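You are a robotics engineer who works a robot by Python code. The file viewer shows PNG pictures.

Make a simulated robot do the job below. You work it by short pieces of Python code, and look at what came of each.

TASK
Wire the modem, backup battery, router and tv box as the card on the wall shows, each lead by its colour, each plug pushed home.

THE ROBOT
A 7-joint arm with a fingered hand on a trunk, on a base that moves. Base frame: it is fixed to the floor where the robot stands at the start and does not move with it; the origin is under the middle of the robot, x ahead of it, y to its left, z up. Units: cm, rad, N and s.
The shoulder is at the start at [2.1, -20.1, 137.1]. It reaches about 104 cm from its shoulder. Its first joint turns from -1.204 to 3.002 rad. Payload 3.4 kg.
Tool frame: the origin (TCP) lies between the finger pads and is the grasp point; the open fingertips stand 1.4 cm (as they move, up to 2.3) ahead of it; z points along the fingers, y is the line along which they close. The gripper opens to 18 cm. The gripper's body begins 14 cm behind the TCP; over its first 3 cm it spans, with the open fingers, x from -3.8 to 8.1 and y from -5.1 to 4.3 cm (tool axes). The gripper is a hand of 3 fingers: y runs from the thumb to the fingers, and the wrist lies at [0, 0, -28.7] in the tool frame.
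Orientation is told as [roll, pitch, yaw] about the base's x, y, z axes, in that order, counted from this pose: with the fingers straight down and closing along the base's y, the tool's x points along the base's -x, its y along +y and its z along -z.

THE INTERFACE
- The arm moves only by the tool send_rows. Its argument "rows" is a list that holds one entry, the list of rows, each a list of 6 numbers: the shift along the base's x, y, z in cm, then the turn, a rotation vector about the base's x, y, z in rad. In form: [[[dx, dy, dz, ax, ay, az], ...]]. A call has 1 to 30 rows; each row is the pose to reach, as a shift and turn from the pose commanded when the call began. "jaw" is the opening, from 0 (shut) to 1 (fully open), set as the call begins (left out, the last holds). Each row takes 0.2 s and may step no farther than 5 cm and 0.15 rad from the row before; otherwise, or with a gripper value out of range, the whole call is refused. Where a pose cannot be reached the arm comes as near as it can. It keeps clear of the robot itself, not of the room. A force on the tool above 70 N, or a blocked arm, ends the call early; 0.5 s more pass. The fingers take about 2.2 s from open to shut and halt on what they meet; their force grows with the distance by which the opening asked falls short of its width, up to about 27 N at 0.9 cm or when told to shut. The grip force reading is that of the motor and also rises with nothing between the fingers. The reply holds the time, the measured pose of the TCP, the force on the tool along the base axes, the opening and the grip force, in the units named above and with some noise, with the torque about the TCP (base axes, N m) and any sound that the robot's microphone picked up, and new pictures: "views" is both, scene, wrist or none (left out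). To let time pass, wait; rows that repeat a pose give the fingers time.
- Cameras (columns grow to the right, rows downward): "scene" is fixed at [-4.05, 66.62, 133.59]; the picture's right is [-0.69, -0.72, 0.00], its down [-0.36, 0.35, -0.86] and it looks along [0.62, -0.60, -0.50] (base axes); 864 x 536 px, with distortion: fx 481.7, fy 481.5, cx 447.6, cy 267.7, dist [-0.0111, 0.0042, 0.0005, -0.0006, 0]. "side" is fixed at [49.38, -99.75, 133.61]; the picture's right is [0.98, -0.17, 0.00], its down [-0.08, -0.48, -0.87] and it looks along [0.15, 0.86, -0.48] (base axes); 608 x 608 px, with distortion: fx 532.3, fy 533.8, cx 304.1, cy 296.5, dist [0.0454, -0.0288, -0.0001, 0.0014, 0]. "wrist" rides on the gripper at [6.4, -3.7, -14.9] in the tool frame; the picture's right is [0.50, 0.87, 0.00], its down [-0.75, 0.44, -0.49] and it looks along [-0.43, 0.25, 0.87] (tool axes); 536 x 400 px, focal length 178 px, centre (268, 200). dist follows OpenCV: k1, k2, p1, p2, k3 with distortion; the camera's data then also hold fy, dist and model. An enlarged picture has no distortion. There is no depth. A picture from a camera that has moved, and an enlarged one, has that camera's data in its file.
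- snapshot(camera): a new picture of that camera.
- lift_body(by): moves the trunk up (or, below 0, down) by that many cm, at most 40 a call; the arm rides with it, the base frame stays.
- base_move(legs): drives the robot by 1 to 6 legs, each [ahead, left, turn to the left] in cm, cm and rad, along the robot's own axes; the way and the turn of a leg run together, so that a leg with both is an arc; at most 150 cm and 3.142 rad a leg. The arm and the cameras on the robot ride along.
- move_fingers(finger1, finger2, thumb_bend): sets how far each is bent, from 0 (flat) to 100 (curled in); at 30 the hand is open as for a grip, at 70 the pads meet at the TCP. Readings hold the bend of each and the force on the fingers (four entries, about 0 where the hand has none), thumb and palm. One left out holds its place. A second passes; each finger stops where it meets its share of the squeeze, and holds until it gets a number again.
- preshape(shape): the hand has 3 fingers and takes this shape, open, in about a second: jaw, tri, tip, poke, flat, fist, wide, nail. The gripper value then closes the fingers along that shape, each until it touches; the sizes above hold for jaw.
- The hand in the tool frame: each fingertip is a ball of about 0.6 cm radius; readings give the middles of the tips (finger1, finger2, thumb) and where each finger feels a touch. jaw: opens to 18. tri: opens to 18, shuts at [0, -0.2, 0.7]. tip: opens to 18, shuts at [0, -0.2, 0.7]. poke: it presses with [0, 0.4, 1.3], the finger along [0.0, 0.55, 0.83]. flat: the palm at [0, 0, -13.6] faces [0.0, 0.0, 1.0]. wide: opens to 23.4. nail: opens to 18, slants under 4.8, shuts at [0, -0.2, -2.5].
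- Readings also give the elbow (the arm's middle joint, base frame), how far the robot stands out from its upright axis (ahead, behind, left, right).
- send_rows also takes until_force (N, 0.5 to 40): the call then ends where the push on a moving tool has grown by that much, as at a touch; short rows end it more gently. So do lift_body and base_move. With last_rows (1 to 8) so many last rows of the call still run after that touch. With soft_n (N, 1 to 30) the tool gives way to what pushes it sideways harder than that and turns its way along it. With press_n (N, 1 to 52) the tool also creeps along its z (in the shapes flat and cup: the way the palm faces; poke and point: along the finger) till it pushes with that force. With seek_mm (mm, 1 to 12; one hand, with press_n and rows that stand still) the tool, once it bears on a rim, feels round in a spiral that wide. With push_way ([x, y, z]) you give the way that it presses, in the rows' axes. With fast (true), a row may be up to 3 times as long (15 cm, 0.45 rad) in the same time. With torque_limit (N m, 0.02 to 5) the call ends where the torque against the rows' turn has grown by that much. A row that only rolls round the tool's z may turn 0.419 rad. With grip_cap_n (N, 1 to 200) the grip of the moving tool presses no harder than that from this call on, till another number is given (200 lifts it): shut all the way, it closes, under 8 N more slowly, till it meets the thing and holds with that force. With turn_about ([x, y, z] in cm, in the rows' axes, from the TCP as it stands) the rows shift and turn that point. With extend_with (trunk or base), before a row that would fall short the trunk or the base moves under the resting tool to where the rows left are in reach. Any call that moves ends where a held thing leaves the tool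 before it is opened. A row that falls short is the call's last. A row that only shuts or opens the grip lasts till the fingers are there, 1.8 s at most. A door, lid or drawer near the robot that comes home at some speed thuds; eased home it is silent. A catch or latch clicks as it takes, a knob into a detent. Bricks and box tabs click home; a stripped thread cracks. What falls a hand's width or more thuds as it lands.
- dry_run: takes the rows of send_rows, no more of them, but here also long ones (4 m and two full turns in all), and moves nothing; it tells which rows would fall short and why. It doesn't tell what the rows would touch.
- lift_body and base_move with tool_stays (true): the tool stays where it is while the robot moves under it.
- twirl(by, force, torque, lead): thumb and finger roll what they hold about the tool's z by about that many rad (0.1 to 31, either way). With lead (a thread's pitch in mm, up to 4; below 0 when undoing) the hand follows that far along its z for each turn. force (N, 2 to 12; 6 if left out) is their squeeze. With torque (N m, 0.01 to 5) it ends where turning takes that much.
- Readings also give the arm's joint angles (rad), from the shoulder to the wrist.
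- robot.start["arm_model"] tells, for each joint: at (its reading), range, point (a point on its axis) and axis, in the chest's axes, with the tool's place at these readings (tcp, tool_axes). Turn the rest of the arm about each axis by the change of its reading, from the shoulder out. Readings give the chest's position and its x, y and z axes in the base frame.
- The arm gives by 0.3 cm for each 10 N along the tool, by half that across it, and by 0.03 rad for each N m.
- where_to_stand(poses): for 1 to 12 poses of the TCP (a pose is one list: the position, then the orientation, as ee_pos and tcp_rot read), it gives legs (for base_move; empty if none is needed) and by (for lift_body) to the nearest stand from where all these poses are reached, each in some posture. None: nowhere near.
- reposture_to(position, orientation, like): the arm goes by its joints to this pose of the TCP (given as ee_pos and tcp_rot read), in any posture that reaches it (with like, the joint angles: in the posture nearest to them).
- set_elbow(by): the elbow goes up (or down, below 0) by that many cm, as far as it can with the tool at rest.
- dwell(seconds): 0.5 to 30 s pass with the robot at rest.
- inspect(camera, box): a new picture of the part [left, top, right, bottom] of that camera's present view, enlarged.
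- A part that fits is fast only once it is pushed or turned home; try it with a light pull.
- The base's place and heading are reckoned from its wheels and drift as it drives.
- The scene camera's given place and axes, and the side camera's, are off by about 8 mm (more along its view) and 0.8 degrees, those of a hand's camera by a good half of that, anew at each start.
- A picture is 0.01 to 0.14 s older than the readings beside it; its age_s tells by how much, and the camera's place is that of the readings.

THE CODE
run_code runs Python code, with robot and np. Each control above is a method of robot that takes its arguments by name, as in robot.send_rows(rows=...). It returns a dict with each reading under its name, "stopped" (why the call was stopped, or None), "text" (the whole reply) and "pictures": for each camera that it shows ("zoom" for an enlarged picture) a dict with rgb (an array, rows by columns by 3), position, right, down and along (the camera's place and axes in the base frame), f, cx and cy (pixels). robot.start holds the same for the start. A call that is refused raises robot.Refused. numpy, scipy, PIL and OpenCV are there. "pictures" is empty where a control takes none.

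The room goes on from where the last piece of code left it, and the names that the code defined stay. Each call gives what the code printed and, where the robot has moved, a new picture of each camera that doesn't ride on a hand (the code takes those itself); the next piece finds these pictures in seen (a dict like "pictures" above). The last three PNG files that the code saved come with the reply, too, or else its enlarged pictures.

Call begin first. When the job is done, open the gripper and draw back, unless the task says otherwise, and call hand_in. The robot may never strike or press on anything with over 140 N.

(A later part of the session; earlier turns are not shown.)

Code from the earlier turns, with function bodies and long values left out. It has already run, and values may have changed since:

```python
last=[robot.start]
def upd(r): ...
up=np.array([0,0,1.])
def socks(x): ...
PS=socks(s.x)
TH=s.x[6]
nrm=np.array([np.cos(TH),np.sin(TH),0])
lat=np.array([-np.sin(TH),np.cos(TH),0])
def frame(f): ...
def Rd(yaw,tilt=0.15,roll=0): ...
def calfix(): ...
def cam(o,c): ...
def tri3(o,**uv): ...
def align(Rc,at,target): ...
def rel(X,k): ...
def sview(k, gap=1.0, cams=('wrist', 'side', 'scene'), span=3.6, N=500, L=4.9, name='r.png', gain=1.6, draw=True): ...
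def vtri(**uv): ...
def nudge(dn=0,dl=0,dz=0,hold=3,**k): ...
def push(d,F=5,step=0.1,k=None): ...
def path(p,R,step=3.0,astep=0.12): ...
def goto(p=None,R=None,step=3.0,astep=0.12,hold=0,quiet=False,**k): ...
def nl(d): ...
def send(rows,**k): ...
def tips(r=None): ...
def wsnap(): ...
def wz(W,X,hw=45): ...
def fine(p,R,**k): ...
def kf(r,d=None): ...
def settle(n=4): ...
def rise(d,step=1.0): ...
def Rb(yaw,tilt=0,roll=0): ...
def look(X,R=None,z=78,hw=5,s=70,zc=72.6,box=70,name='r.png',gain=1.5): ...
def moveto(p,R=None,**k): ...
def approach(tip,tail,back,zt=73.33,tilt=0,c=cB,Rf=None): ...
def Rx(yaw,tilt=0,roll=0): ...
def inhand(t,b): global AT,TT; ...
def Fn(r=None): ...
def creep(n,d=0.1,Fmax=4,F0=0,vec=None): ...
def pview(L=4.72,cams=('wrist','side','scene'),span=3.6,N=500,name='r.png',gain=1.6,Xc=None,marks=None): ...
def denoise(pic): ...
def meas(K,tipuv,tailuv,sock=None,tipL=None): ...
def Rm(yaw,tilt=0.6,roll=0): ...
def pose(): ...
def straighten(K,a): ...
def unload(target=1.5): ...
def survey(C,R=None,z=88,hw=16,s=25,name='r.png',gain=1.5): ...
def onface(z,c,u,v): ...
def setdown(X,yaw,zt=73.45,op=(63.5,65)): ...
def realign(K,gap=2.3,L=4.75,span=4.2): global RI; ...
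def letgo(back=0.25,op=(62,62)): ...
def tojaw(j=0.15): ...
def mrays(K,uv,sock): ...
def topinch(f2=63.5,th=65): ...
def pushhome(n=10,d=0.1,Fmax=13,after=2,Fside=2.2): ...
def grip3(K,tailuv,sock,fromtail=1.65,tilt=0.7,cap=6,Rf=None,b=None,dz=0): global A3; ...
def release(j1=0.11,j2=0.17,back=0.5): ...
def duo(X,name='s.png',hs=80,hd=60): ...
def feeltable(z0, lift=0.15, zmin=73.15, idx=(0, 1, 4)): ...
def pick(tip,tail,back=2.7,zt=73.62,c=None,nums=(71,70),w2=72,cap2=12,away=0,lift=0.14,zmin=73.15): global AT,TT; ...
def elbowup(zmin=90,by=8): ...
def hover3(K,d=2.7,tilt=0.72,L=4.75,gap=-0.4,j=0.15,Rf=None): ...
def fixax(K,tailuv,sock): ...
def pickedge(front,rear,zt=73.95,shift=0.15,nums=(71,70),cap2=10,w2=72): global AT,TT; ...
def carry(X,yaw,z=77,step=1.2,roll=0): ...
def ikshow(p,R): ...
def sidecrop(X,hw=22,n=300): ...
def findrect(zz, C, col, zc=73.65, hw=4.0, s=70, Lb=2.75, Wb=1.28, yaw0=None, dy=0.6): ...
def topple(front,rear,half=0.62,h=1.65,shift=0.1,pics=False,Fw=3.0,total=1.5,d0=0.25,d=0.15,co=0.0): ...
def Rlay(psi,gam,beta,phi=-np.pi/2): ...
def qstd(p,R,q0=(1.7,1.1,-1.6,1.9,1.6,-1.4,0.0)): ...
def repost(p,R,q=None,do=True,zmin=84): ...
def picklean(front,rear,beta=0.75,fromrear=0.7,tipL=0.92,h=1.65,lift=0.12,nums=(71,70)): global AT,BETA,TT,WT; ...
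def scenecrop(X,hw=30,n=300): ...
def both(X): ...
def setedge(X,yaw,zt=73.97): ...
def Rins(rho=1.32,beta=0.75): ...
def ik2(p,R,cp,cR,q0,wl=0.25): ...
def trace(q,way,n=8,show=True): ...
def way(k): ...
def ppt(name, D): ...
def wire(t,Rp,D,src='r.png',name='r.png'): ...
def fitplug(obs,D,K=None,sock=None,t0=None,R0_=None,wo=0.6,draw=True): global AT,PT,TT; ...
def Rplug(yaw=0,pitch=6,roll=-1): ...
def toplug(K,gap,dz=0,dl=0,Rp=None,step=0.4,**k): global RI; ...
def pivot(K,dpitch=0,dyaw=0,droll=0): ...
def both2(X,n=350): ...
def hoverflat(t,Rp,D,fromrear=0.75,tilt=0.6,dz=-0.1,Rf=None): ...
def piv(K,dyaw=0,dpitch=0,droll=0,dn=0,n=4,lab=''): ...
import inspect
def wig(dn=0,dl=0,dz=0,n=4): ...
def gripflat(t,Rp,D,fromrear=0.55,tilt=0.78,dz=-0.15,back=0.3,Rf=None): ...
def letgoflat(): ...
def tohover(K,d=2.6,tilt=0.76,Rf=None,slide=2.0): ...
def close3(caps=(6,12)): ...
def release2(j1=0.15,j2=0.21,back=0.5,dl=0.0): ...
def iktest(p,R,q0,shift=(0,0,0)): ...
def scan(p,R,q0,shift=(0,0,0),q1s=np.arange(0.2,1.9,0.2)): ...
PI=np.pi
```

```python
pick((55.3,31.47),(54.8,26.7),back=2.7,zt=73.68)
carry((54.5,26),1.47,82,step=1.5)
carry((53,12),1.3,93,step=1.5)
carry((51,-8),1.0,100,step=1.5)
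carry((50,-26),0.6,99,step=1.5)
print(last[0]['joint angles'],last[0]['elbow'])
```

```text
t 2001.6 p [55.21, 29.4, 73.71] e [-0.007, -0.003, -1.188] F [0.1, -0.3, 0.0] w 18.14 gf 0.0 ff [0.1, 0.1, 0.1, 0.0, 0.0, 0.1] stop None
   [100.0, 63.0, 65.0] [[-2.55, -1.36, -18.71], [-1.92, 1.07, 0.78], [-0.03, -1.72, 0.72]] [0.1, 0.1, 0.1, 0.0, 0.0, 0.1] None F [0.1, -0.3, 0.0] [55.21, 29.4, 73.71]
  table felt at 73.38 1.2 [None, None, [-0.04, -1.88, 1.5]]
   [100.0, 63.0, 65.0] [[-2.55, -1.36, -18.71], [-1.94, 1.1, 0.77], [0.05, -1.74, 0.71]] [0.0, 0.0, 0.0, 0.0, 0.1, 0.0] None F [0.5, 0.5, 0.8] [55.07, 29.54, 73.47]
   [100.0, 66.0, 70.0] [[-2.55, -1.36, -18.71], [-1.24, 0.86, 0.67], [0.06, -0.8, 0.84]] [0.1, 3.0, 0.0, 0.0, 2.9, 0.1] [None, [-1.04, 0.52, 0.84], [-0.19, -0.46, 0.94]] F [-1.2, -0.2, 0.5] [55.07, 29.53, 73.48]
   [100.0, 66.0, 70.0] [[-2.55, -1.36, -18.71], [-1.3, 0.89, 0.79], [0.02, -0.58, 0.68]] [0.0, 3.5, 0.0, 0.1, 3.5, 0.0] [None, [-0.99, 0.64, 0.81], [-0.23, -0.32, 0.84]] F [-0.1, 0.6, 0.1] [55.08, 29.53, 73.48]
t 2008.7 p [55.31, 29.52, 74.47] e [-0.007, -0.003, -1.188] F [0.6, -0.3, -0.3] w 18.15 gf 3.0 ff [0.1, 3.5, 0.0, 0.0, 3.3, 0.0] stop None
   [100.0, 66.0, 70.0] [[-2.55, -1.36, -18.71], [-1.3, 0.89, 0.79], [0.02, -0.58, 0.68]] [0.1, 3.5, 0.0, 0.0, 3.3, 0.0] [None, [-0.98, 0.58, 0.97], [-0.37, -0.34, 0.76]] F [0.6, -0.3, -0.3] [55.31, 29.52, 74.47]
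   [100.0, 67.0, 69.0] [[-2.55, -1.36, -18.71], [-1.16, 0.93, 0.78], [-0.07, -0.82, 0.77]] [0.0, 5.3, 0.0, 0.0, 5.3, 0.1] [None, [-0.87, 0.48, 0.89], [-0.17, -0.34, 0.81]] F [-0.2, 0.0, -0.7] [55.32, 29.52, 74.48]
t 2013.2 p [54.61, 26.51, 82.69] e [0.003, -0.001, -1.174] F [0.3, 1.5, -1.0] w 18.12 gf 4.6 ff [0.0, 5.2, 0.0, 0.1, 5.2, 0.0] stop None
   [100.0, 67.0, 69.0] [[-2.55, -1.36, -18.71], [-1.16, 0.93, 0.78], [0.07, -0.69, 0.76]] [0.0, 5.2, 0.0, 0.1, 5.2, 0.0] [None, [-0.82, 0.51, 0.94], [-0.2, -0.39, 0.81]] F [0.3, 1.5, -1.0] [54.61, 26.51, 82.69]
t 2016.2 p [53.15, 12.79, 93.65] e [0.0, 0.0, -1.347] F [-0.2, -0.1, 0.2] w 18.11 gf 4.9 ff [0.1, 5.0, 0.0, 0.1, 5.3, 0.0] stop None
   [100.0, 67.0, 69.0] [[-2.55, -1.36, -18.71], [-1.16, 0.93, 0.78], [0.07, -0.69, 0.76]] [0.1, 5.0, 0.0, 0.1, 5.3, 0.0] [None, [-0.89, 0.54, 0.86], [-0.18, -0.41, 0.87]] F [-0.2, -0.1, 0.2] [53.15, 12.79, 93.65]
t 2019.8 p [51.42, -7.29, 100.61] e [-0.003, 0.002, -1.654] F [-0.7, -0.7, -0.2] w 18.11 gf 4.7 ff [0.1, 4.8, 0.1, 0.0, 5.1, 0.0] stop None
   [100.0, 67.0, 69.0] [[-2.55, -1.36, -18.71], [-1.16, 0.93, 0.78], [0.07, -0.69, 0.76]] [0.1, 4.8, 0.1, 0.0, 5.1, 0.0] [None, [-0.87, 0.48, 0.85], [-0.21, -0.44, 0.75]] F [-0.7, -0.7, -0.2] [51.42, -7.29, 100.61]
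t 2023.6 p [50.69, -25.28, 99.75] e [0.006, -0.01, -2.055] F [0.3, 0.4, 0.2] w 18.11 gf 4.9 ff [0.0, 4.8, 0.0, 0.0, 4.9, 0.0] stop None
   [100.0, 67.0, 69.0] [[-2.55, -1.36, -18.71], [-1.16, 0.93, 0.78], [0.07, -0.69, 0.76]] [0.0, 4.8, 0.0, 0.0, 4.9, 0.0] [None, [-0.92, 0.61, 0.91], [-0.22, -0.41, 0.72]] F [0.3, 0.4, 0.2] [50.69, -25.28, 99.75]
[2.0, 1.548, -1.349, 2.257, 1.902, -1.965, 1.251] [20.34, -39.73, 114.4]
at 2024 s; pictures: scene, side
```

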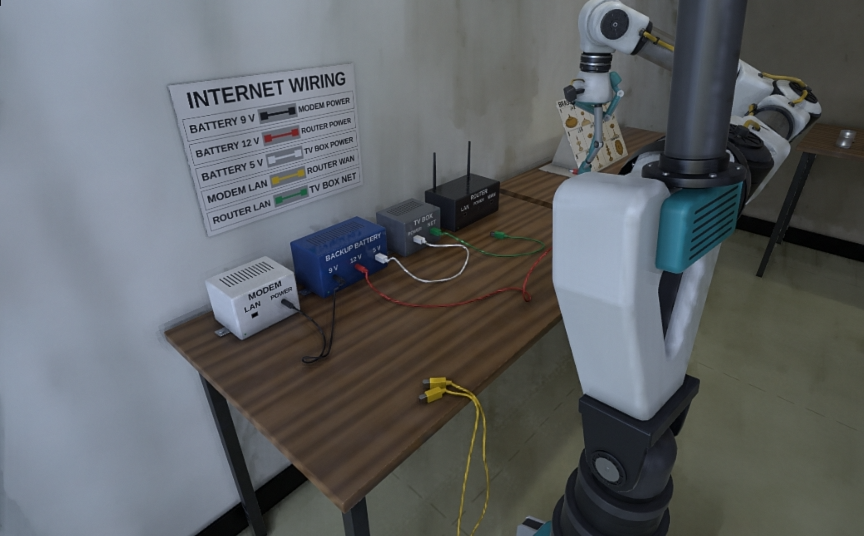

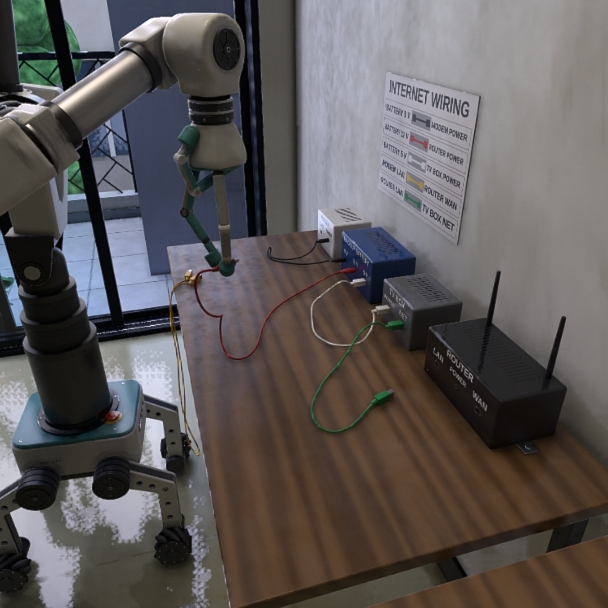

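```python
carry((50.5,-27),2.2,98,step=1.5)
carry((51,-30),3.7,97,step=1.5);print(last[0]['joint angles'],last[0]['elbow'])
carry((52,-42),3.8,92,step=1.5);print(last[0]['joint angles'],last[0]['elbow'])
```

```text
t 2027.6 p [50.14, -26.62, 98.85] e [0.001, 0.007, -0.455] F [0.1, 0.4, -0.4] w 18.09 gf 5.1 ff [0.0, 4.8, 0.0, 0.1, 5.1, 0.1] stop None
   [100.0, 67.0, 69.0] [[-2.55, -1.36, -18.71], [-1.16, 0.93, 0.78], [0.07, -0.69, 0.76]] [0.0, 4.8, 0.0, 0.1, 5.1, 0.1] [None, [-0.87, 0.59, 0.94], [-0.18, -0.38, 0.79]] F [0.1, 0.4, -0.4] [50.14, -26.62, 98.85]
t 2031.6 p [50.65, -30.32, 97.69] e [-0.002, 0.002, 1.052] F [0.6, -0.1, 0.4] w 18.09 gf 4.3 ff [0.0, 4.6, 0.0, 0.0, 5.0, 0.0] stop None
   [100.0, 67.0, 69.0] [[-2.55, -1.36, -18.71], [-1.16, 0.93, 0.78], [0.07, -0.69, 0.76]] [0.0, 4.6, 0.0, 0.0, 5.0, 0.0] [None, [-0.91, 0.45, 0.96], [-0.19, -0.31, 0.81]] F [0.6, -0.1, 0.4] [50.65, -30.32, 97.69]
[1.794, 1.625, -1.227, 2.183, 1.813, -1.922, -2.028] [17.45, -40.39, 113.91]
t 2033.9 p [51.88, -42.33, 92.7] e [-0.004, 0.0, 1.147] F [0.2, -0.4, 0.1] w 18.09 gf 5.2 ff [0.0, 4.7, 0.0, 0.0, 4.8, 0.1] stop None
   [100.0, 67.0, 69.0] [[-2.55, -1.36, -18.71], [-1.16, 0.93, 0.78], [0.07, -0.69, 0.76]] [0.0, 4.7, 0.0, 0.0, 4.8, 0.1] [None, [-0.9, 0.46, 0.91], [-0.2, -0.3, 0.89]] F [0.2, -0.4, 0.1] [51.88, -42.33, 92.7]
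[1.682, 1.682, -1.285, 1.913, 1.653, -1.801, -2.482] [15.89, -40.16, 113.62]
at 2034 s; pictures: scene, side
```

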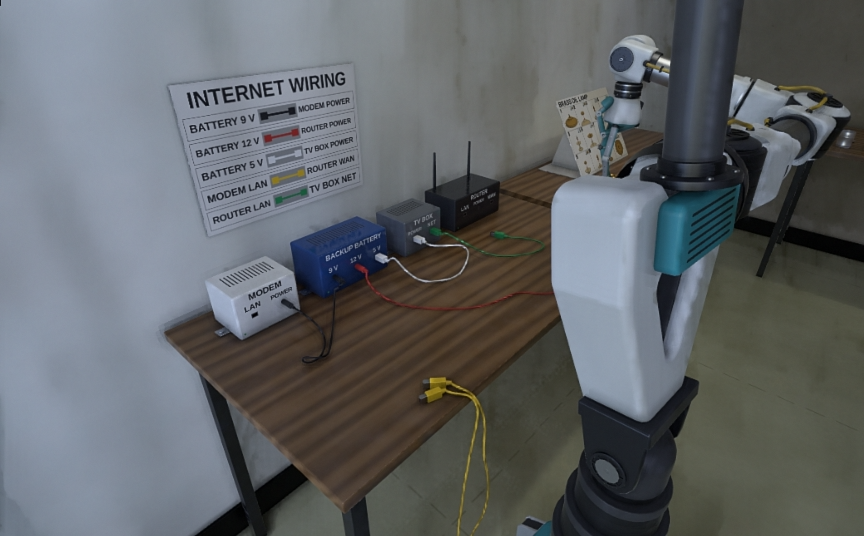

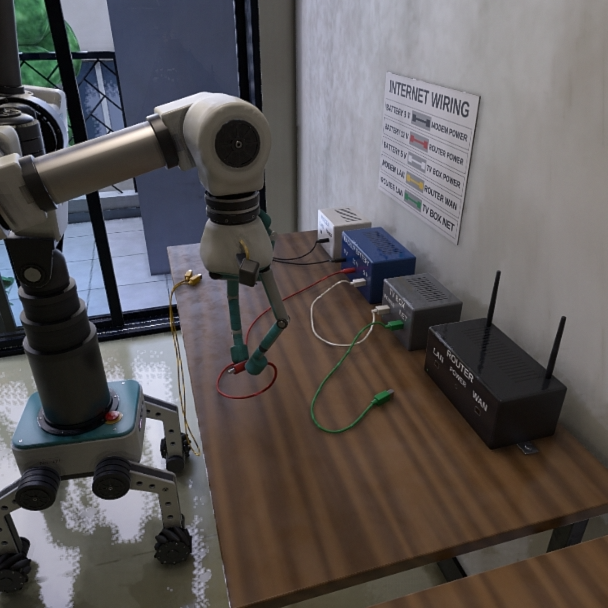

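```python
carry((53,-50),4.0,84,step=1.2);print(last[0]['joint angles'],last[0]['elbow'])
carry((54,-53),4.0,77.5,step=1.2);print(last[0]['joint angles'],last[0]['elbow'],Fn())
duo([54,-28,74],hs=110,hd=190)
```

```text
t 2036.4 p [52.9, -50.53, 84.66] e [0.007, 0.0, 1.355] F [0.6, 0.4, 0.2] w 18.09 gf 3.9 ff [0.0, 4.7, 0.0, 0.0, 4.7, 0.0] stop None
   [100.0, 67.0, 69.0] [[-2.55, -1.36, -18.71], [-1.16, 0.93, 0.78], [0.07, -0.69, 0.76]] [0.0, 4.7, 0.0, 0.0, 4.7, 0.0] [None, [-0.88, 0.51, 0.93], [-0.2, -0.36, 0.82]] F [0.6, 0.4, 0.2] [52.9, -50.53, 84.66]
[1.557, 1.644, -1.381, 1.653, 1.58, -1.604, -2.918] [17.36, -39.87, 112.93]
t 2038.8 p [53.92, -53.32, 78.23] e [-0.002, -0.004, 1.344] F [0.5, -0.5, 0.1] w 18.09 gf 5.3 ff [0.1, 4.5, 0.0, 0.0, 4.5, 0.0] stop None
   [100.0, 67.0, 69.0] [[-2.55, -1.36, -18.71], [-1.16, 0.93, 0.78], [0.07, -0.69, 0.76]] [0.1, 4.5, 0.0, 0.0, 4.5, 0.0] [None, [-0.95, 0.54, 0.93], [-0.12, -0.28, 0.76]] F [0.5, -0.5, 0.1] [53.92, -53.32, 78.23]
[1.461, 1.595, -1.447, 1.518, 1.58, -1.433, -2.995] [19.09, -40.15, 112.15] [ 0.44 -0.55  0.1 ]
at 2039 s; pictures: scene, side, s.png
```

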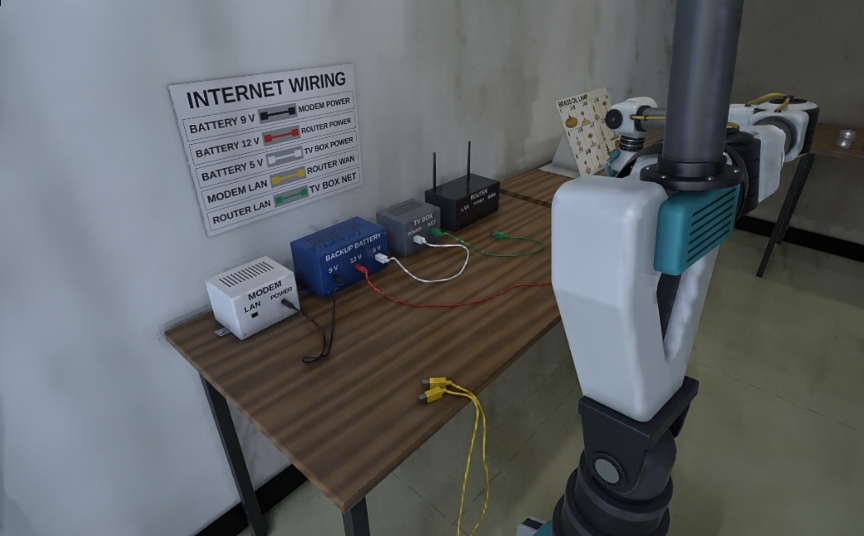

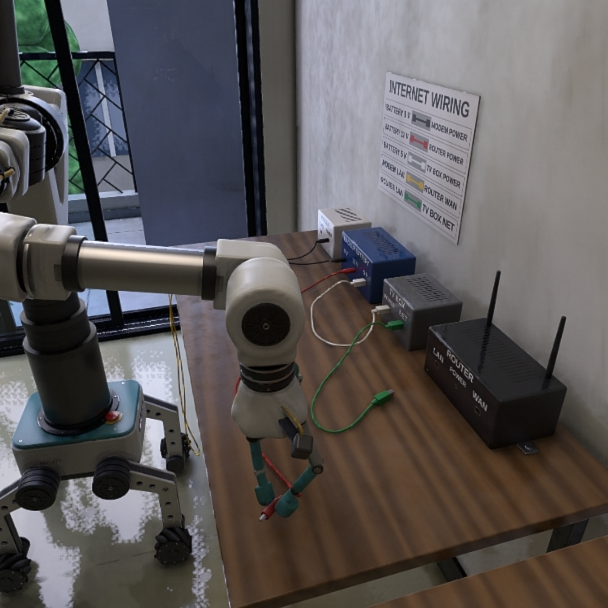

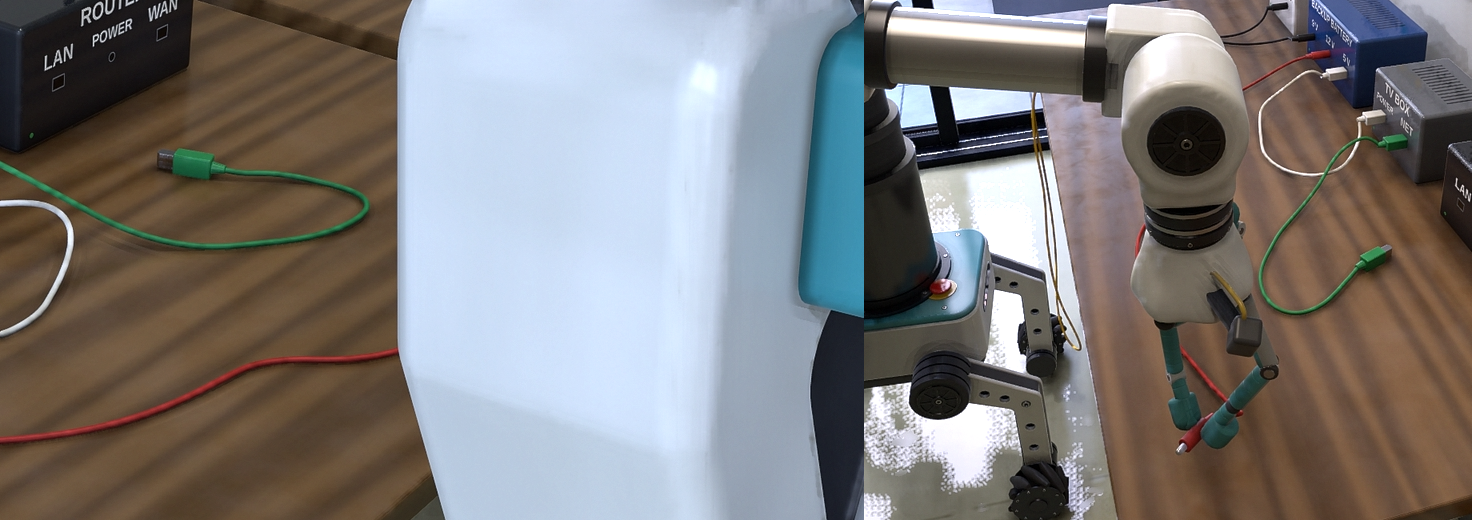

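```python
setdown((54.5,-52),3.95,zt=73.52)
moveto(np.array([56,-50,82.]),Rb(2.4));moveto(np.array([56,-50,82.]),Rb(0.85));print(last[0]['joint angles'])
zz,C,im=look([54.5,-52],Rb(0.85),z=78,zc=72.6,hw=5,s=80)
```

```text
t 2039.9 p [54.32, -52.45, 75.57] e [0.001, -0.004, 1.281] F [-1.0, 0.2, 0.5] w 18.09 gf 4.9 ff [0.0, 4.7, 0.0, 0.0, 4.8, 0.1] stop None
t 2041.6 p [54.44, -52.52, 73.57] e [-0.001, 0.005, 1.274] F [0.2, -0.8, 2.1] w 18.08 gf 5.9 ff [0.0, 5.5, 0.0, 0.0, 5.6, 0.0] stop None
   [100.0, 67.0, 69.0] [[-2.55, -1.36, -18.71], [-1.16, 0.93, 0.78], [0.07, -0.69, 0.76]] [0.0, 5.5, 0.0, 0.0, 5.6, 0.0] [None, [-0.9, 0.63, 0.93], [-0.19, -0.22, 0.83]] F [0.2, -0.8, 2.1] [54.44, -52.52, 73.57]
t 2047.4 p [56.17, -49.79, 81.98] e [-0.002, 0.005, -0.246] F [-0.4, -0.5, 0.0] w 18.08 gf 0.0 ff [0.1, 0.1, 0.0, 0.0, 0.0, 0.1] stop None
t 2050.5 p [56.21, -49.93, 81.83] e [-0.002, -0.006, -1.803] F [0.9, -0.5, -0.5] w 18.08 gf 0.0 ff [0.0, 0.0, 0.0, 0.0, 0.0, 0.0] stop None
[1.347, 1.56, -1.227, 1.587, 1.555, -1.55, 0.253]
t 2055.5 p [56.44, -57.59, 78.16] e [0.004, 0.003, -1.802] F [-0.6, -0.6, 0.5] w 18.08 gf 0.0 ff [0.0, 0.0, 0.1, 0.0, 0.0, 0.1] stop None
at 2056 s; pictures: scene, side, r.png
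```

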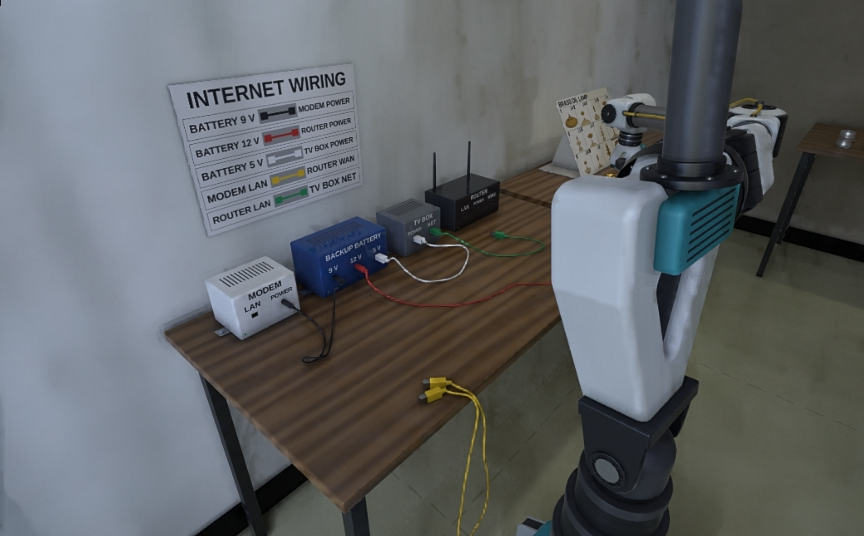

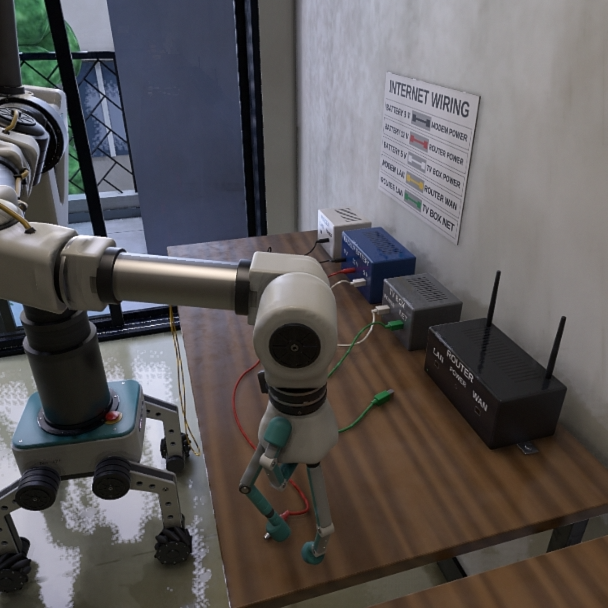

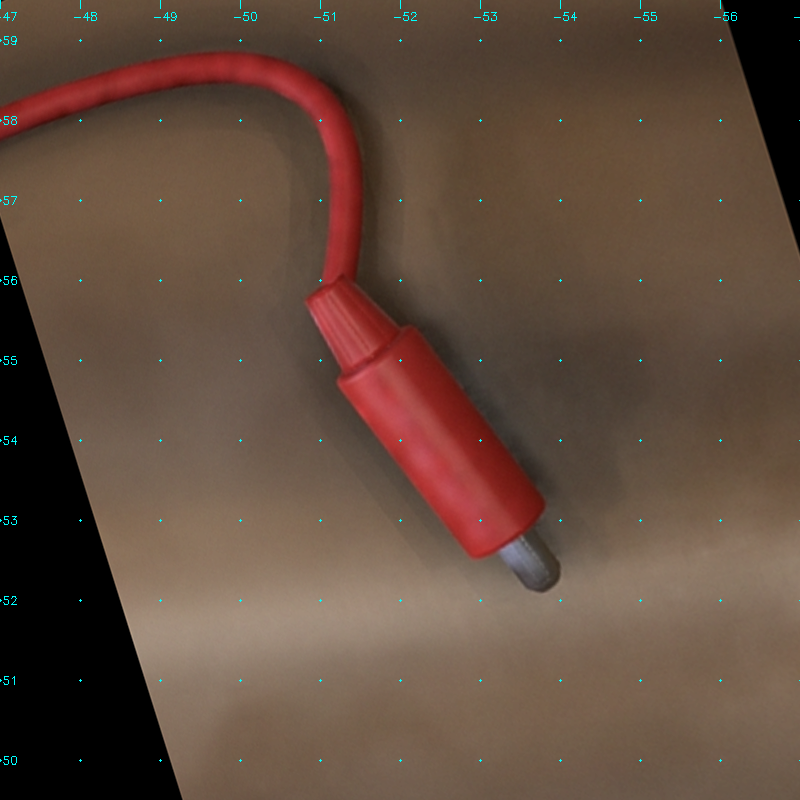

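```python
pick((55.9,-51.08),(52.15,-53.92),back=2.3,zt=73.68)
for X,h in [((54,-56),4.2),((56,-60),4.8),((62,-60),5.6),((68,-56),6.4),((72,-51),6.9)]:
    carry(X,h-PI,75.5)
print(last[0]['joint angles'],last[0]['elbow'],Fn())
duo([62,-42,74],hs=110,hd=190)
```

```text
t 2060.8 p [54.75, -51.79, 73.77] e [0.002, 0.003, -2.007] F [-0.4, -0.4, 0.6] w 18.08 gf 0.0 ff [0.0, 0.1, 0.0, 0.1, 0.1, 0.0] stop None
   [100.0, 63.0, 65.0] [[-2.54, -1.17, -18.7], [-1.9, 1.07, 0.76], [0.1, -1.75, 0.68]] [0.0, 0.1, 0.0, 0.1, 0.1, 0.0] None F [-0.4, -0.4, 0.6] [54.75, -51.79, 73.77]
  table felt at 73.38 2.9 [None, [-1.88, 0.99, 1.49], None]
   [100.0, 63.0, 65.0] [[-2.54, -1.17, -18.7], [-1.96, 1.08, 0.78], [0.1, -1.75, 0.68]] [0.0, 0.1, 0.1, 0.0, 0.1, 0.0] None F [0.4, -0.5, -0.2] [54.52, -51.72, 73.51]
   [100.0, 66.0, 70.0] [[-2.54, -1.17, -18.7], [-0.98, 0.91, 0.83], [-0.03, -0.87, 0.79]] [0.1, 4.0, 0.0, 0.1, 3.9, 0.0] [None, [-0.95, 0.47, 0.81], [-0.24, -0.54, 0.75]] F [0.5, -0.4, 0.2] [54.6, -51.74, 73.58]
   [100.0, 66.0, 70.0] [[-2.54, -1.17, -18.7], [-1.24, 1.0, 0.73], [0.02, -0.72, 0.82]] [0.0, 4.4, 0.0, 0.0, 4.4, 0.1] [None, [-0.91, 0.57, 0.78], [-0.26, -0.3, 0.81]] F [-0.1, -0.5, 0.0] [54.6, -51.74, 73.58]
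t 2068.6 p [54.57, -51.79, 74.56] e [0.002, 0.003, -2.007] F [0.5, 0.9, 0.6] w 18.16 gf 4.7 ff [0.0, 4.5, 0.0, 0.0, 4.5, 0.0] stop None
   [100.0, 66.0, 70.0] [[-2.54, -1.17, -18.7], [-1.24, 1.0, 0.73], [0.02, -0.72, 0.82]] [0.0, 4.5, 0.0, 0.0, 4.5, 0.0] [None, [-0.9, 0.55, 0.8], [-0.2, -0.31, 0.7]] F [0.5, 0.9, 0.6] [54.57, -51.79, 74.56]
   [100.0, 67.0, 69.0] [[-2.54, -1.17, -18.7], [-0.92, 0.8, 0.82], [0.0, -1.0, 0.8]] [0.1, 5.1, 0.1, 0.0, 5.1, 0.0] [None, [-0.78, 0.48, 0.78], [-0.25, -0.55, 0.77]] F [1.0, -0.7, -0.4] [54.57, -51.79, 74.57]
t 2072.8 p [54.25, -55.22, 76.09] e [0.001, 0.001, -1.593] F [0.7, -0.2, 0.4] w 18.23 gf 5.1 ff [0.0, 5.2, 0.0, 0.0, 5.0, 0.0] stop None
   [100.0, 67.0, 69.0] [[-2.54, -1.17, -18.7], [-0.92, 0.8, 0.82], [0.0, -1.0, 0.8]] [0.0, 5.2, 0.0, 0.0, 5.0, 0.0] [None, [-0.89, 0.39, 0.81], [-0.19, -0.59, 0.82]] F [0.7, -0.2, 0.4] [54.25, -55.22, 76.09]
t 2074.7 p [55.97, -59.5, 76.11] e [0.001, 0.001, -0.991] F [-0.6, -0.1, -0.1] w 18.23 gf 5.0 ff [0.0, 5.0, 0.0, 0.1, 5.1, 0.0] stop None
   [100.0, 67.0, 69.0] [[-2.54, -1.17, -18.7], [-0.92, 0.8, 0.82], [0.0, -1.0, 0.8]] [0.0, 5.0, 0.0, 0.1, 5.1, 0.0] [None, [-0.76, 0.42, 0.79], [-0.24, -0.59, 0.87]] F [-0.6, -0.1, -0.1] [55.97, -59.5, 76.11]
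t 2077.0 p [61.56, -59.65, 76.33] e [0.002, -0.005, -0.192] F [0.0, 1.2, 0.1] w 18.23 gf 5.9 ff [0.0, 5.3, 0.0, 0.0, 5.1, 0.0] stop None
   [100.0, 67.0, 69.0] [[-2.54, -1.17, -18.7], [-0.92, 0.8, 0.82], [0.0, -1.0, 0.8]] [0.0, 5.3, 0.0, 0.0, 5.1, 0.0] [None, [-0.77, 0.41, 0.86], [-0.25, -0.6, 0.83]] F [0.0, 1.2, 0.1] [61.56, -59.65, 76.33]
t 2079.9 p [67.69, -56.22, 76.21] e [-0.001, 0.001, 0.607] F [0.7, 0.5, 0.7] w 18.23 gf 4.8 ff [0.0, 5.2, 0.0, 0.0, 5.1, 0.1] stop None
   [100.0, 67.0, 69.0] [[-2.54, -1.17, -18.7], [-0.92, 0.8, 0.82], [0.0, -1.0, 0.8]] [0.0, 5.2, 0.0, 0.0, 5.1, 0.1] [None, [-0.82, 0.49, 0.82], [-0.22, -0.56, 0.83]] F [0.7, 0.5, 0.7] [67.69, -56.22, 76.21]
t 2081.7 p [71.8, -51.23, 76.23] e [0.003, 0.0, 1.106] F [0.6, -0.8, -0.2] w 18.23 gf 5.1 ff [0.0, 5.1, 0.1, 0.0, 5.0, 0.0] stop None
   [100.0, 67.0, 69.0] [[-2.54, -1.17, -18.7], [-0.92, 0.8, 0.82], [0.0, -1.0, 0.8]] [0.0, 5.1, 0.1, 0.0, 5.0, 0.0] [None, [-0.78, 0.38, 0.83], [-0.21, -0.56, 0.77]] F [0.6, -0.8, -0.2] [71.8, -51.23, 76.23]
[1.457, 1.023, -1.262, 0.815, 1.408, -1.536, -2.906] [39.26, -32.65, 107.24] [ 0.51 -0.86 -0.2 ]
at 2082 s; pictures: scene, side, s.png
```

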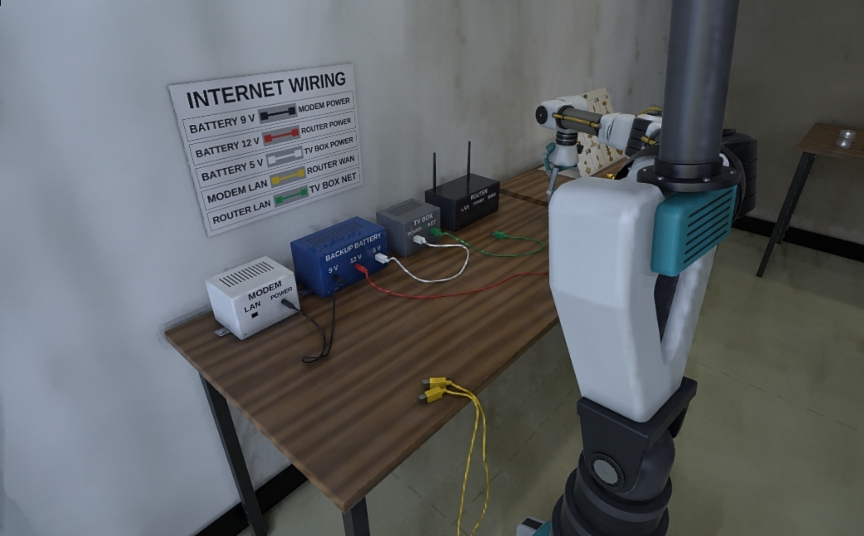

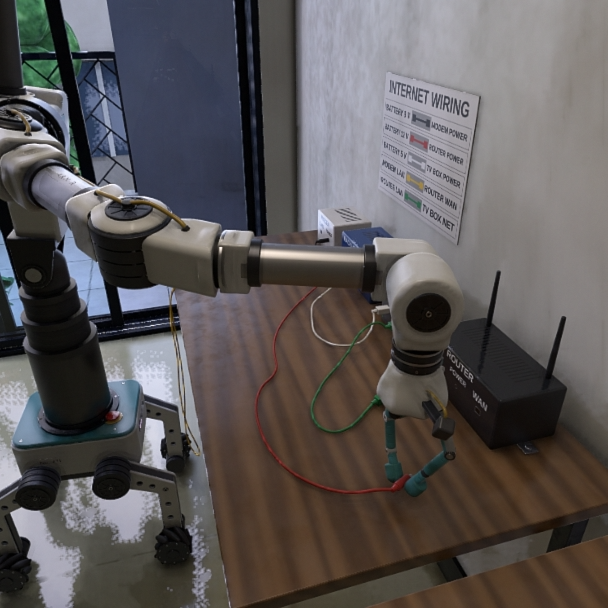

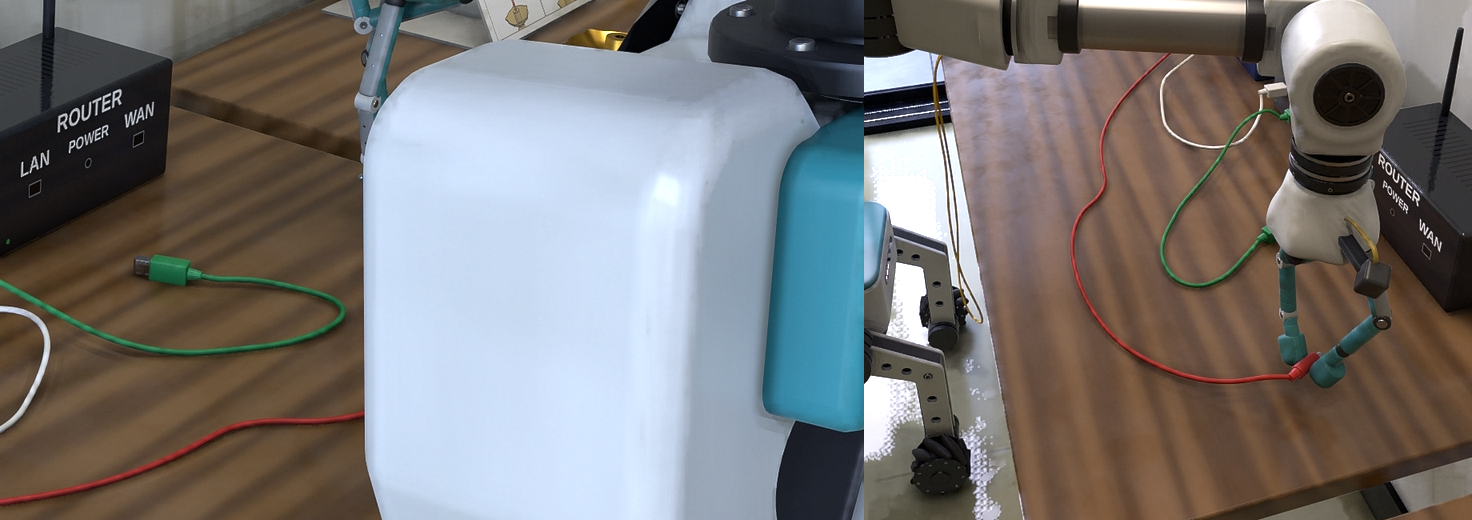

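```python
setdown((72,-50.5),0.5+PI,zt=73.58)
rise(7,step=2)
moveto(np.array([62,-25,92.]),Rb(2.4));moveto(np.array([54,10,92.]),Rb(1.2));print(last[0]['joint angles'],last[0]['elbow'])
moveto(np.array([48,19,84.]),Rb(1.2));print(last[0]['joint angles'],last[0]['elbow'])
zz,C,im=look([42.8,23.5],Rb(1.2),z=79,zc=73.7,hw=5.5,s=75)
print(last[0]['joint angles'],last[0]['elbow'])
```

```text
t 2082.6 p [71.79, -50.76, 75.45] e [0.003, 0.0, 0.97] F [0.5, 0.6, 0.2] w 18.23 gf 4.8 ff [0.1, 5.1, 0.0, 0.0, 5.1, 0.0] stop None
t 2084.6 p [71.76, -50.62, 73.6] e [0.003, 0.0, 0.97] F [-0.5, 0.6, -0.4] w 18.23 gf 4.4 ff [0.0, 5.1, 0.1, 0.0, 5.1, 0.1] stop None
   [100.0, 67.0, 69.0] [[-2.54, -1.17, -18.7], [-0.92, 0.8, 0.82], [0.0, -1.0, 0.8]] [0.0, 5.1, 0.1, 0.0, 5.1, 0.1] [None, [-0.92, 0.36, 0.86], [-0.22, -0.65, 0.79]] F [-0.5, 0.6, -0.4] [71.76, -50.62, 73.6]
t 2091.8 p [62.43, -25.03, 92.1] e [-0.007, 0.002, -0.253] F [-0.3, 0.1, -0.7] w 18.13 gf 0.1 ff [0.0, 0.0, 0.0, 0.0, 0.1, 0.0] stop None
t 2095.0 p [54.25, 10.19, 92.0] e [0.002, -0.007, -1.458] F [0.0, 0.3, 0.5] w 18.13 gf 0.1 ff [0.0, 0.0, 0.0, 0.0, 0.0, 0.1] stop None
[1.724, 0.724, -1.292, 2.386, 1.778, -1.772, 1.564] [47.97, -24.95, 113.4]
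t 2096.7 p [48.12, 19.19, 84.15] e [0.001, 0.007, -1.447] F [0.8, -0.9, -0.5] w 18.13 gf 0.0 ff [0.0, 0.0, 0.1, 0.1, 0.1, 0.0] stop None
[1.609, 0.492, -1.457, 2.466, 1.555, -1.682, 1.841] [52.07, -17.04, 109.16]
t 2101.7 p [46.41, 19.0, 78.85] e [-0.002, -0.005, -1.448] F [0.1, -0.7, -1.1] w 18.13 gf 0.0 ff [0.0, 0.0, 0.0, 0.0, 0.0, 0.0] stop None
[1.515, 0.49, -1.571, 2.494, 1.389, -1.663, 1.871] [51.67, -16.89, 105.1]
at 2102 s; pictures: scene, side, r.png
```

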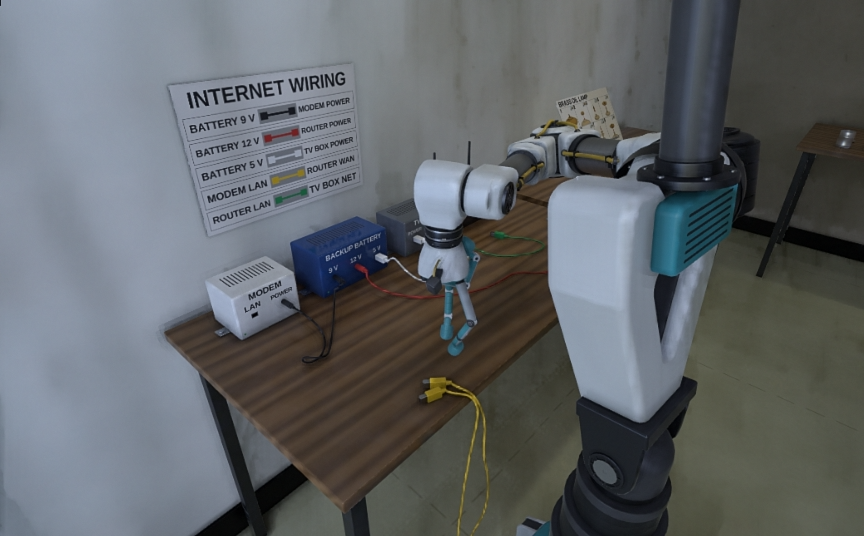

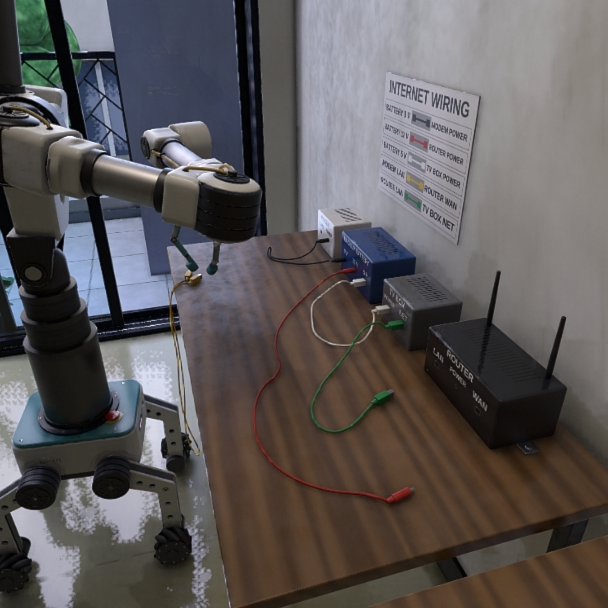

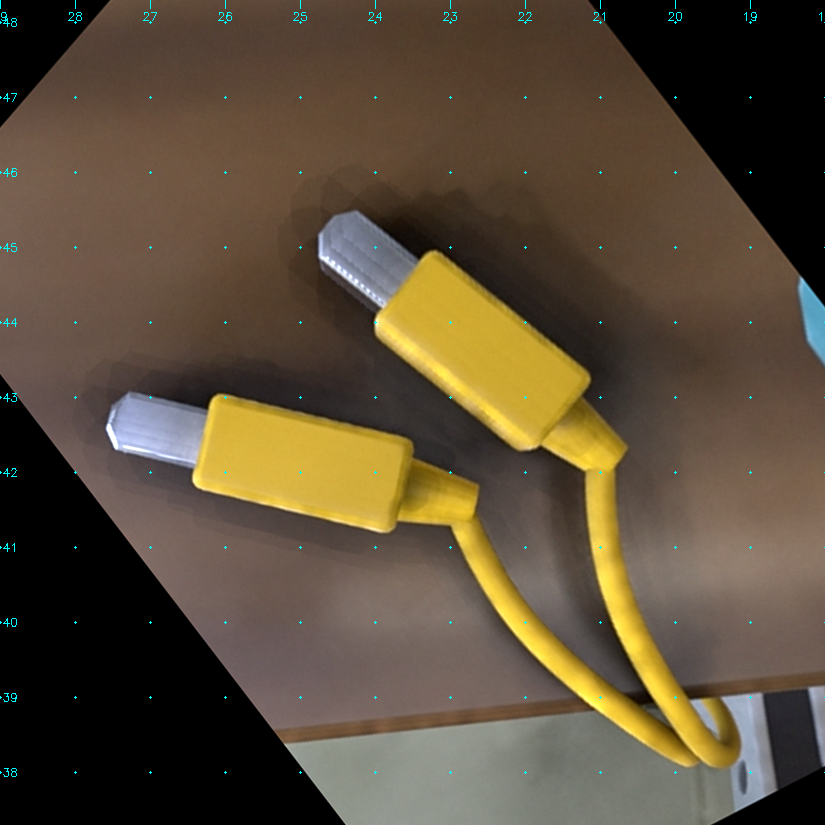

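```python
r=last[0];cp=np.array(r['chest position']);cR=np.array(r['chest axes']).T;print(cp)
Rt=Rins(1.25,0.92);Pt=PS['modemLAN']-2.5*nrm-0.8*lat+up
for hd in (-0.5,-0.2,0.1):
    print('lean',hd);scan(np.array([68,44,74.]),Rb(hd,0.92),[1.4,0.0,-1.7,1.6,0.6,-1.3,-2.6],q1s=[1.0,1.3,1.6,1.9])
print('ins');scan(Pt,Rt,[1.4,0.1,-2.0,1.84,-0.39,-1.05,-1.56],q1s=[0.8,1.0,1.2,1.4,1.6,1.8,2.0])
print('look');scan(np.array([66,39,79.]),Rb(-0.3),[1.4,0.0,-1.5,1.6,1.6,-1.5,-2.8],q1s=[1.3,1.6,1.9])
```

```text
[ 15.44  18.32 112.68]
lean -0.5
lean -0.2
   [ 1.6  -0.38 -2.16  1.55  0.75 -1.65 -2.83] elbow [ 51.  16. 107.] wrist [46. 49. 91.]
lean 0.1
   [ 1.6  -0.21 -2.18  1.74  0.49 -1.51 -2.98] elbow [ 54.  10. 106.] wrist [45. 42. 91.]
   [ 1.9  -0.4  -2.4   1.78  0.72 -1.29 -2.68] elbow [ 52.  16. 116.] wrist [45. 42. 91.]
ins
   [ 0.8   0.38 -1.35  1.61 -0.68 -0.45 -2.42] elbow [ 40. -13.  84.] wrist [57. 19. 83.]
   [ 1.    0.42 -1.59  1.59 -0.78 -0.53 -2.09] elbow [ 44. -14.  89.] wrist [57. 19. 83.]
   [ 1.2   0.42 -1.84  1.59 -0.81 -0.63 -1.84] elbow [ 48. -14.  94.] wrist [57. 19. 83.]
   [ 1.4   0.36 -2.1   1.59 -0.8  -0.75 -1.62] elbow [ 52. -12.  99.] wrist [57. 19. 83.]
   [ 1.6   0.25 -2.38  1.6  -0.74 -0.89 -1.38] elbow [ 54.  -8. 106.] wrist [57. 19. 83.]
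look
at 2102 s; pictures: none, as the robot has not moved
```

```python
for X in ((57,34),(60,22),(62,18)):
  for hd in (-0.5,-0.2):
    print('lean',X,hd);scan(np.array([X[0],X[1],74.]),Rb(hd,0.92),[1.4,0.0,-1.7,1.6,0.6,-1.3,-2.6],q1s=[1.0,1.3,1.6,1.9])
print('look');scan(np.array([58,16,79.]),Rb(-0.3),[1.4,0.3,-1.5,1.9,1.6,-1.5,-2.8],q1s=[1.3,1.6,1.9])
```

```text
lean (57, 34) -0.5
   [ 1.6  -0.36 -2.14  1.85  1.   -1.98 -2.38] elbow [ 52.  15. 107.] wrist [37. 45. 91.]
lean (57, 34) -0.2
   [ 1.6  -0.25 -2.21  2.05  0.72 -1.92 -2.54] elbow [ 53.  11. 106.] wrist [35. 39. 91.]
lean (60, 22) -0.5
   [ 1.6  -0.04 -2.19  2.13  0.81 -2.01 -2.39] elbow [ 55.   3. 106.] wrist [40. 33. 91.]
   [ 1.9  -0.24 -2.37  2.16  1.06 -1.69 -2.17] elbow [ 54.  10. 117.] wrist [40. 33. 91.]
lean (60, 22) -0.2
   [ 1.6   0.09 -2.3   2.27  0.48 -1.92 -2.6 ] elbow [ 55.  -2. 106.] wrist [38. 27. 91.]
   [ 1.9  -0.15 -2.49  2.3   0.7  -1.67 -2.29] elbow [ 55.   6. 117.] wrist [38. 27. 91.]
lean (62, 18) -0.5
   [ 1.6   0.09 -2.21  2.18  0.72 -1.98 -2.45] elbow [ 55.  -2. 106.] wrist [42. 29. 91.]
   [ 1.9  -0.13 -2.42  2.21  0.96 -1.68 -2.2 ] elbow [ 55.   6. 117.] wrist [42. 29. 91.]
lean (62, 18) -0.2
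   [ 1.3   0.35 -2.07  2.26  0.13 -1.97 -3.  ] elbow [ 50. -12.  96.] wrist [40. 23. 91.]
   [ 1.6   0.22 -2.32  2.3   0.37 -1.87 -2.68] elbow [ 55.  -7. 106.] wrist [40. 23. 91.]
   [ 1.9  -0.02 -2.55  2.33  0.58 -1.65 -2.33] elbow [ 55.   2. 117.] wrist [40. 23. 91.]
look
at 2102 s; pictures: none, as the robot has not moved
```

```python
for sh in [(0,0,0),(-5,12,0)]:
    print(sh,'ins');scan(Pt,Rins(1.25,0.9),[1.8,0.1,-2.33,1.84,2.75,1.05,1.58],sh,q1s=[2.0,1.9,1.8,1.7,1.6,1.5,1.4,1.3])
    print(' lean');scan(np.array([68,44,74.]),Rb(0.9,0.9),[1.7,0.0,-1.9,1.8,1.0,-0.9,2.0],sh,q1s=[1.4,1.6,1.8,2.0])
    print(' Rm');scan(PS['modemLAN']-2.2*nrm+0.6*up,Rm(TH,0.77),[1.19,0.01,-1.51,1.64,0.27,-1.56,-0.12],sh,q1s=[1.2,1.5,1.8])
```

```text
(0, 0, 0) ins
   [ 1.9  -0.1  -2.55  1.8   2.78  1.14  1.86] elbow [ 55.   5. 117.] wrist [57. 19. 83.]
   [ 1.8   0.07 -2.37  1.81  2.73  1.04  1.64] elbow [ 56.  -2. 113.] wrist [57. 19. 83.]
   [ 1.7   0.2  -2.22  1.82  2.71  0.95  1.46] elbow [ 55.  -6. 110.] wrist [57. 19. 83.]
   [ 1.6   0.28 -2.08  1.82  2.71  0.87  1.31] elbow [ 54.  -9. 107.] wrist [57. 19. 83.]
   [ 1.5   0.35 -1.94  1.81  2.72  0.79  1.16] elbow [ 53. -11. 103.] wrist [57. 19. 83.]
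   [ 1.4   0.39 -1.81  1.81  2.75  0.73  1.01] elbow [ 52. -13. 100.] wrist [57. 19. 83.]
   [ 1.3   0.42 -1.68  1.8   2.79  0.67  0.87] elbow [ 50. -14.  97.] wrist [57. 19. 83.]
 lean
   [ 1.4   0.28 -1.95  1.87  0.17 -0.78  2.44] elbow [ 53.  -9. 100.] wrist [54. 26. 92.]
   [ 1.6   0.22 -2.17  1.85  0.09 -0.7   2.76] elbow [ 55.  -7. 106.] wrist [54. 26. 92.]
 Rm
   [ 1.2   0.02 -1.54  1.62  0.29 -1.53 -0.1 ] elbow [51.  1. 94.] wrist [58. 37. 98.]
   [ 1.5   0.03 -1.85  1.67  0.53 -1.4   0.2 ] elbow [ 55.   1. 103.] wrist [58. 37. 98.]
   [ 1.8  -0.06 -2.16  1.7   0.73 -1.18  0.47] elbow [ 55.   4. 114.] wrist [58. 37. 98.]
(-5, 12, 0) ins
   [ 1.8   0.36 -2.41  1.82  2.46  0.87  1.74] elbow [ 49.  -1. 113.] wrist [57. 19. 83.]
   [ 1.7   0.47 -2.24  1.82  2.46  0.75  1.58] elbow [ 47.  -4. 110.] wrist [57. 19. 83.]
   [ 1.6   0.55 -2.08  1.82  2.49  0.65  1.44] elbow [ 46.  -7. 107.] wrist [57. 19. 83.]
   [ 1.5   0.6  -1.93  1.81  2.54  0.57  1.29] elbow [ 45.  -8. 104.] wrist [57. 19. 83.]
   [ 1.4   0.64 -1.78  1.8   2.6   0.49  1.14] elbow [ 43.  -9. 102.] wrist [57. 19. 83.]
   [ 1.3   0.66 -1.64  1.79  2.7   0.42  0.96] elbow [ 42. -10.  99.] wrist [57. 19. 83.]
 lean
   [ 1.4   0.57 -1.91  1.92  0.23 -0.59  2.27] elbow [ 44.  -7. 101.] wrist [54. 26. 92.]
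   [ 1.6   0.52 -2.16  1.89  0.03 -0.5   2.63] elbow [ 46.  -6. 107.] wrist [54. 26. 92.]
 Rm
   [ 1.2   0.29 -1.48  1.75  0.32 -1.41 -0.2 ] elbow [45.  3. 94.] wrist [58. 37. 98.]
   [ 1.5   0.31 -1.83  1.78  0.49 -1.27  0.08] elbow [ 49.   2. 104.] wrist [58. 37. 98.]
   [ 1.8   0.23 -2.18  1.8   0.61 -1.08  0.38] elbow [ 50.   5. 114.] wrist [58. 37. 98.]
at 2102 s; pictures: none, as the robot has not moved
```

```python
fr=np.array([42.45,26.3]);re_=np.array([41.83,23.62]);off=np.array([-0.18,0.04])
pickedge(fr+off,re_+off,zt=74.08,shift=-0.75)
print(last[0]['joint angles'],last[0]['elbow'])
carry((43.5,28),1.3,75.5,step=0.6)
pview(L=5.2,span=5.5)
```

```text
t 2106.2 p [42.35, 26.44, 74.08] e [-0.004, 0.006, -1.301] F [-0.2, -0.1, 0.0] w 18.13 gf 0.0 ff [0.1, 0.1, 0.1, 0.0, 0.1, 0.0] stop None
   [100.0, 63.0, 64.0] [[-2.54, -1.17, -18.7], [-1.99, 1.14, 0.73], [-0.01, -1.88, 0.68]] [0.1, 0.1, 0.1, 0.0, 0.1, 0.0] None F [-0.2, -0.1, 0.0] [42.35, 26.44, 74.08]
   [100.0, 65.0, 70.0] [[-2.54, -1.17, -18.7], [-1.43, 1.01, 0.83], [-0.03, -0.78, 0.68]] [0.0, 3.7, 0.1, 0.0, 3.7, 0.0] [None, [-1.09, 0.61, 0.75], [-0.22, -0.34, 0.76]] F [-0.2, -0.4, 0.4] [42.34, 26.48, 74.09]
t 2109.8 p [42.22, 26.4, 74.87] e [-0.002, 0.006, -1.301] F [0.0, -0.4, -0.4] w 18.11 gf 3.8 ff [0.0, 3.6, 0.0, 0.0, 3.6, 0.0] stop None
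   [100.0, 65.0, 70.0] [[-2.54, -1.17, -18.7], [-1.43, 1.01, 0.83], [-0.03, -0.78, 0.68]] [0.0, 3.6, 0.0, 0.0, 3.6, 0.0] [None, [-1.15, 0.74, 0.85], [-0.3, -0.32, 0.86]] F [0.0, -0.4, -0.4] [42.22, 26.4, 74.87]
   [100.0, 66.0, 70.0] [[-2.54, -1.17, -18.7], [-1.24, 0.81, 0.82], [0.03, -0.85, 0.8]] [0.0, 4.7, 0.0, 0.1, 4.9, 0.0] [None, [-0.99, 0.53, 0.76], [-0.27, -0.67, 0.87]] F [0.1, -0.7, -0.6] [42.23, 26.39, 74.88]
[1.459, 0.258, -1.679, 2.417, 1.274, -1.639, 1.89] [53.82, -8.77, 102.25]
t 2113.2 p [43.59, 28.79, 76.09] e [0.002, -0.003, -1.354] F [-0.4, -0.8, 1.2] w 18.2 gf 4.9 ff [0.0, 4.9, 0.1, 0.0, 5.0, 0.0] stop None
   [100.0, 66.0, 70.0] [[-2.54, -1.17, -18.7], [-1.3, 0.95, 0.81], [0.0, -0.84, 0.79]] [0.0, 4.9, 0.1, 0.0, 5.0, 0.0] [None, [-1.08, 0.61, 0.85], [-0.21, -0.39, 0.75]] F [-0.4, -0.8, 1.2] [43.59, 28.79, 76.09]
at 2115 s; pictures: scene, side, r.png
```

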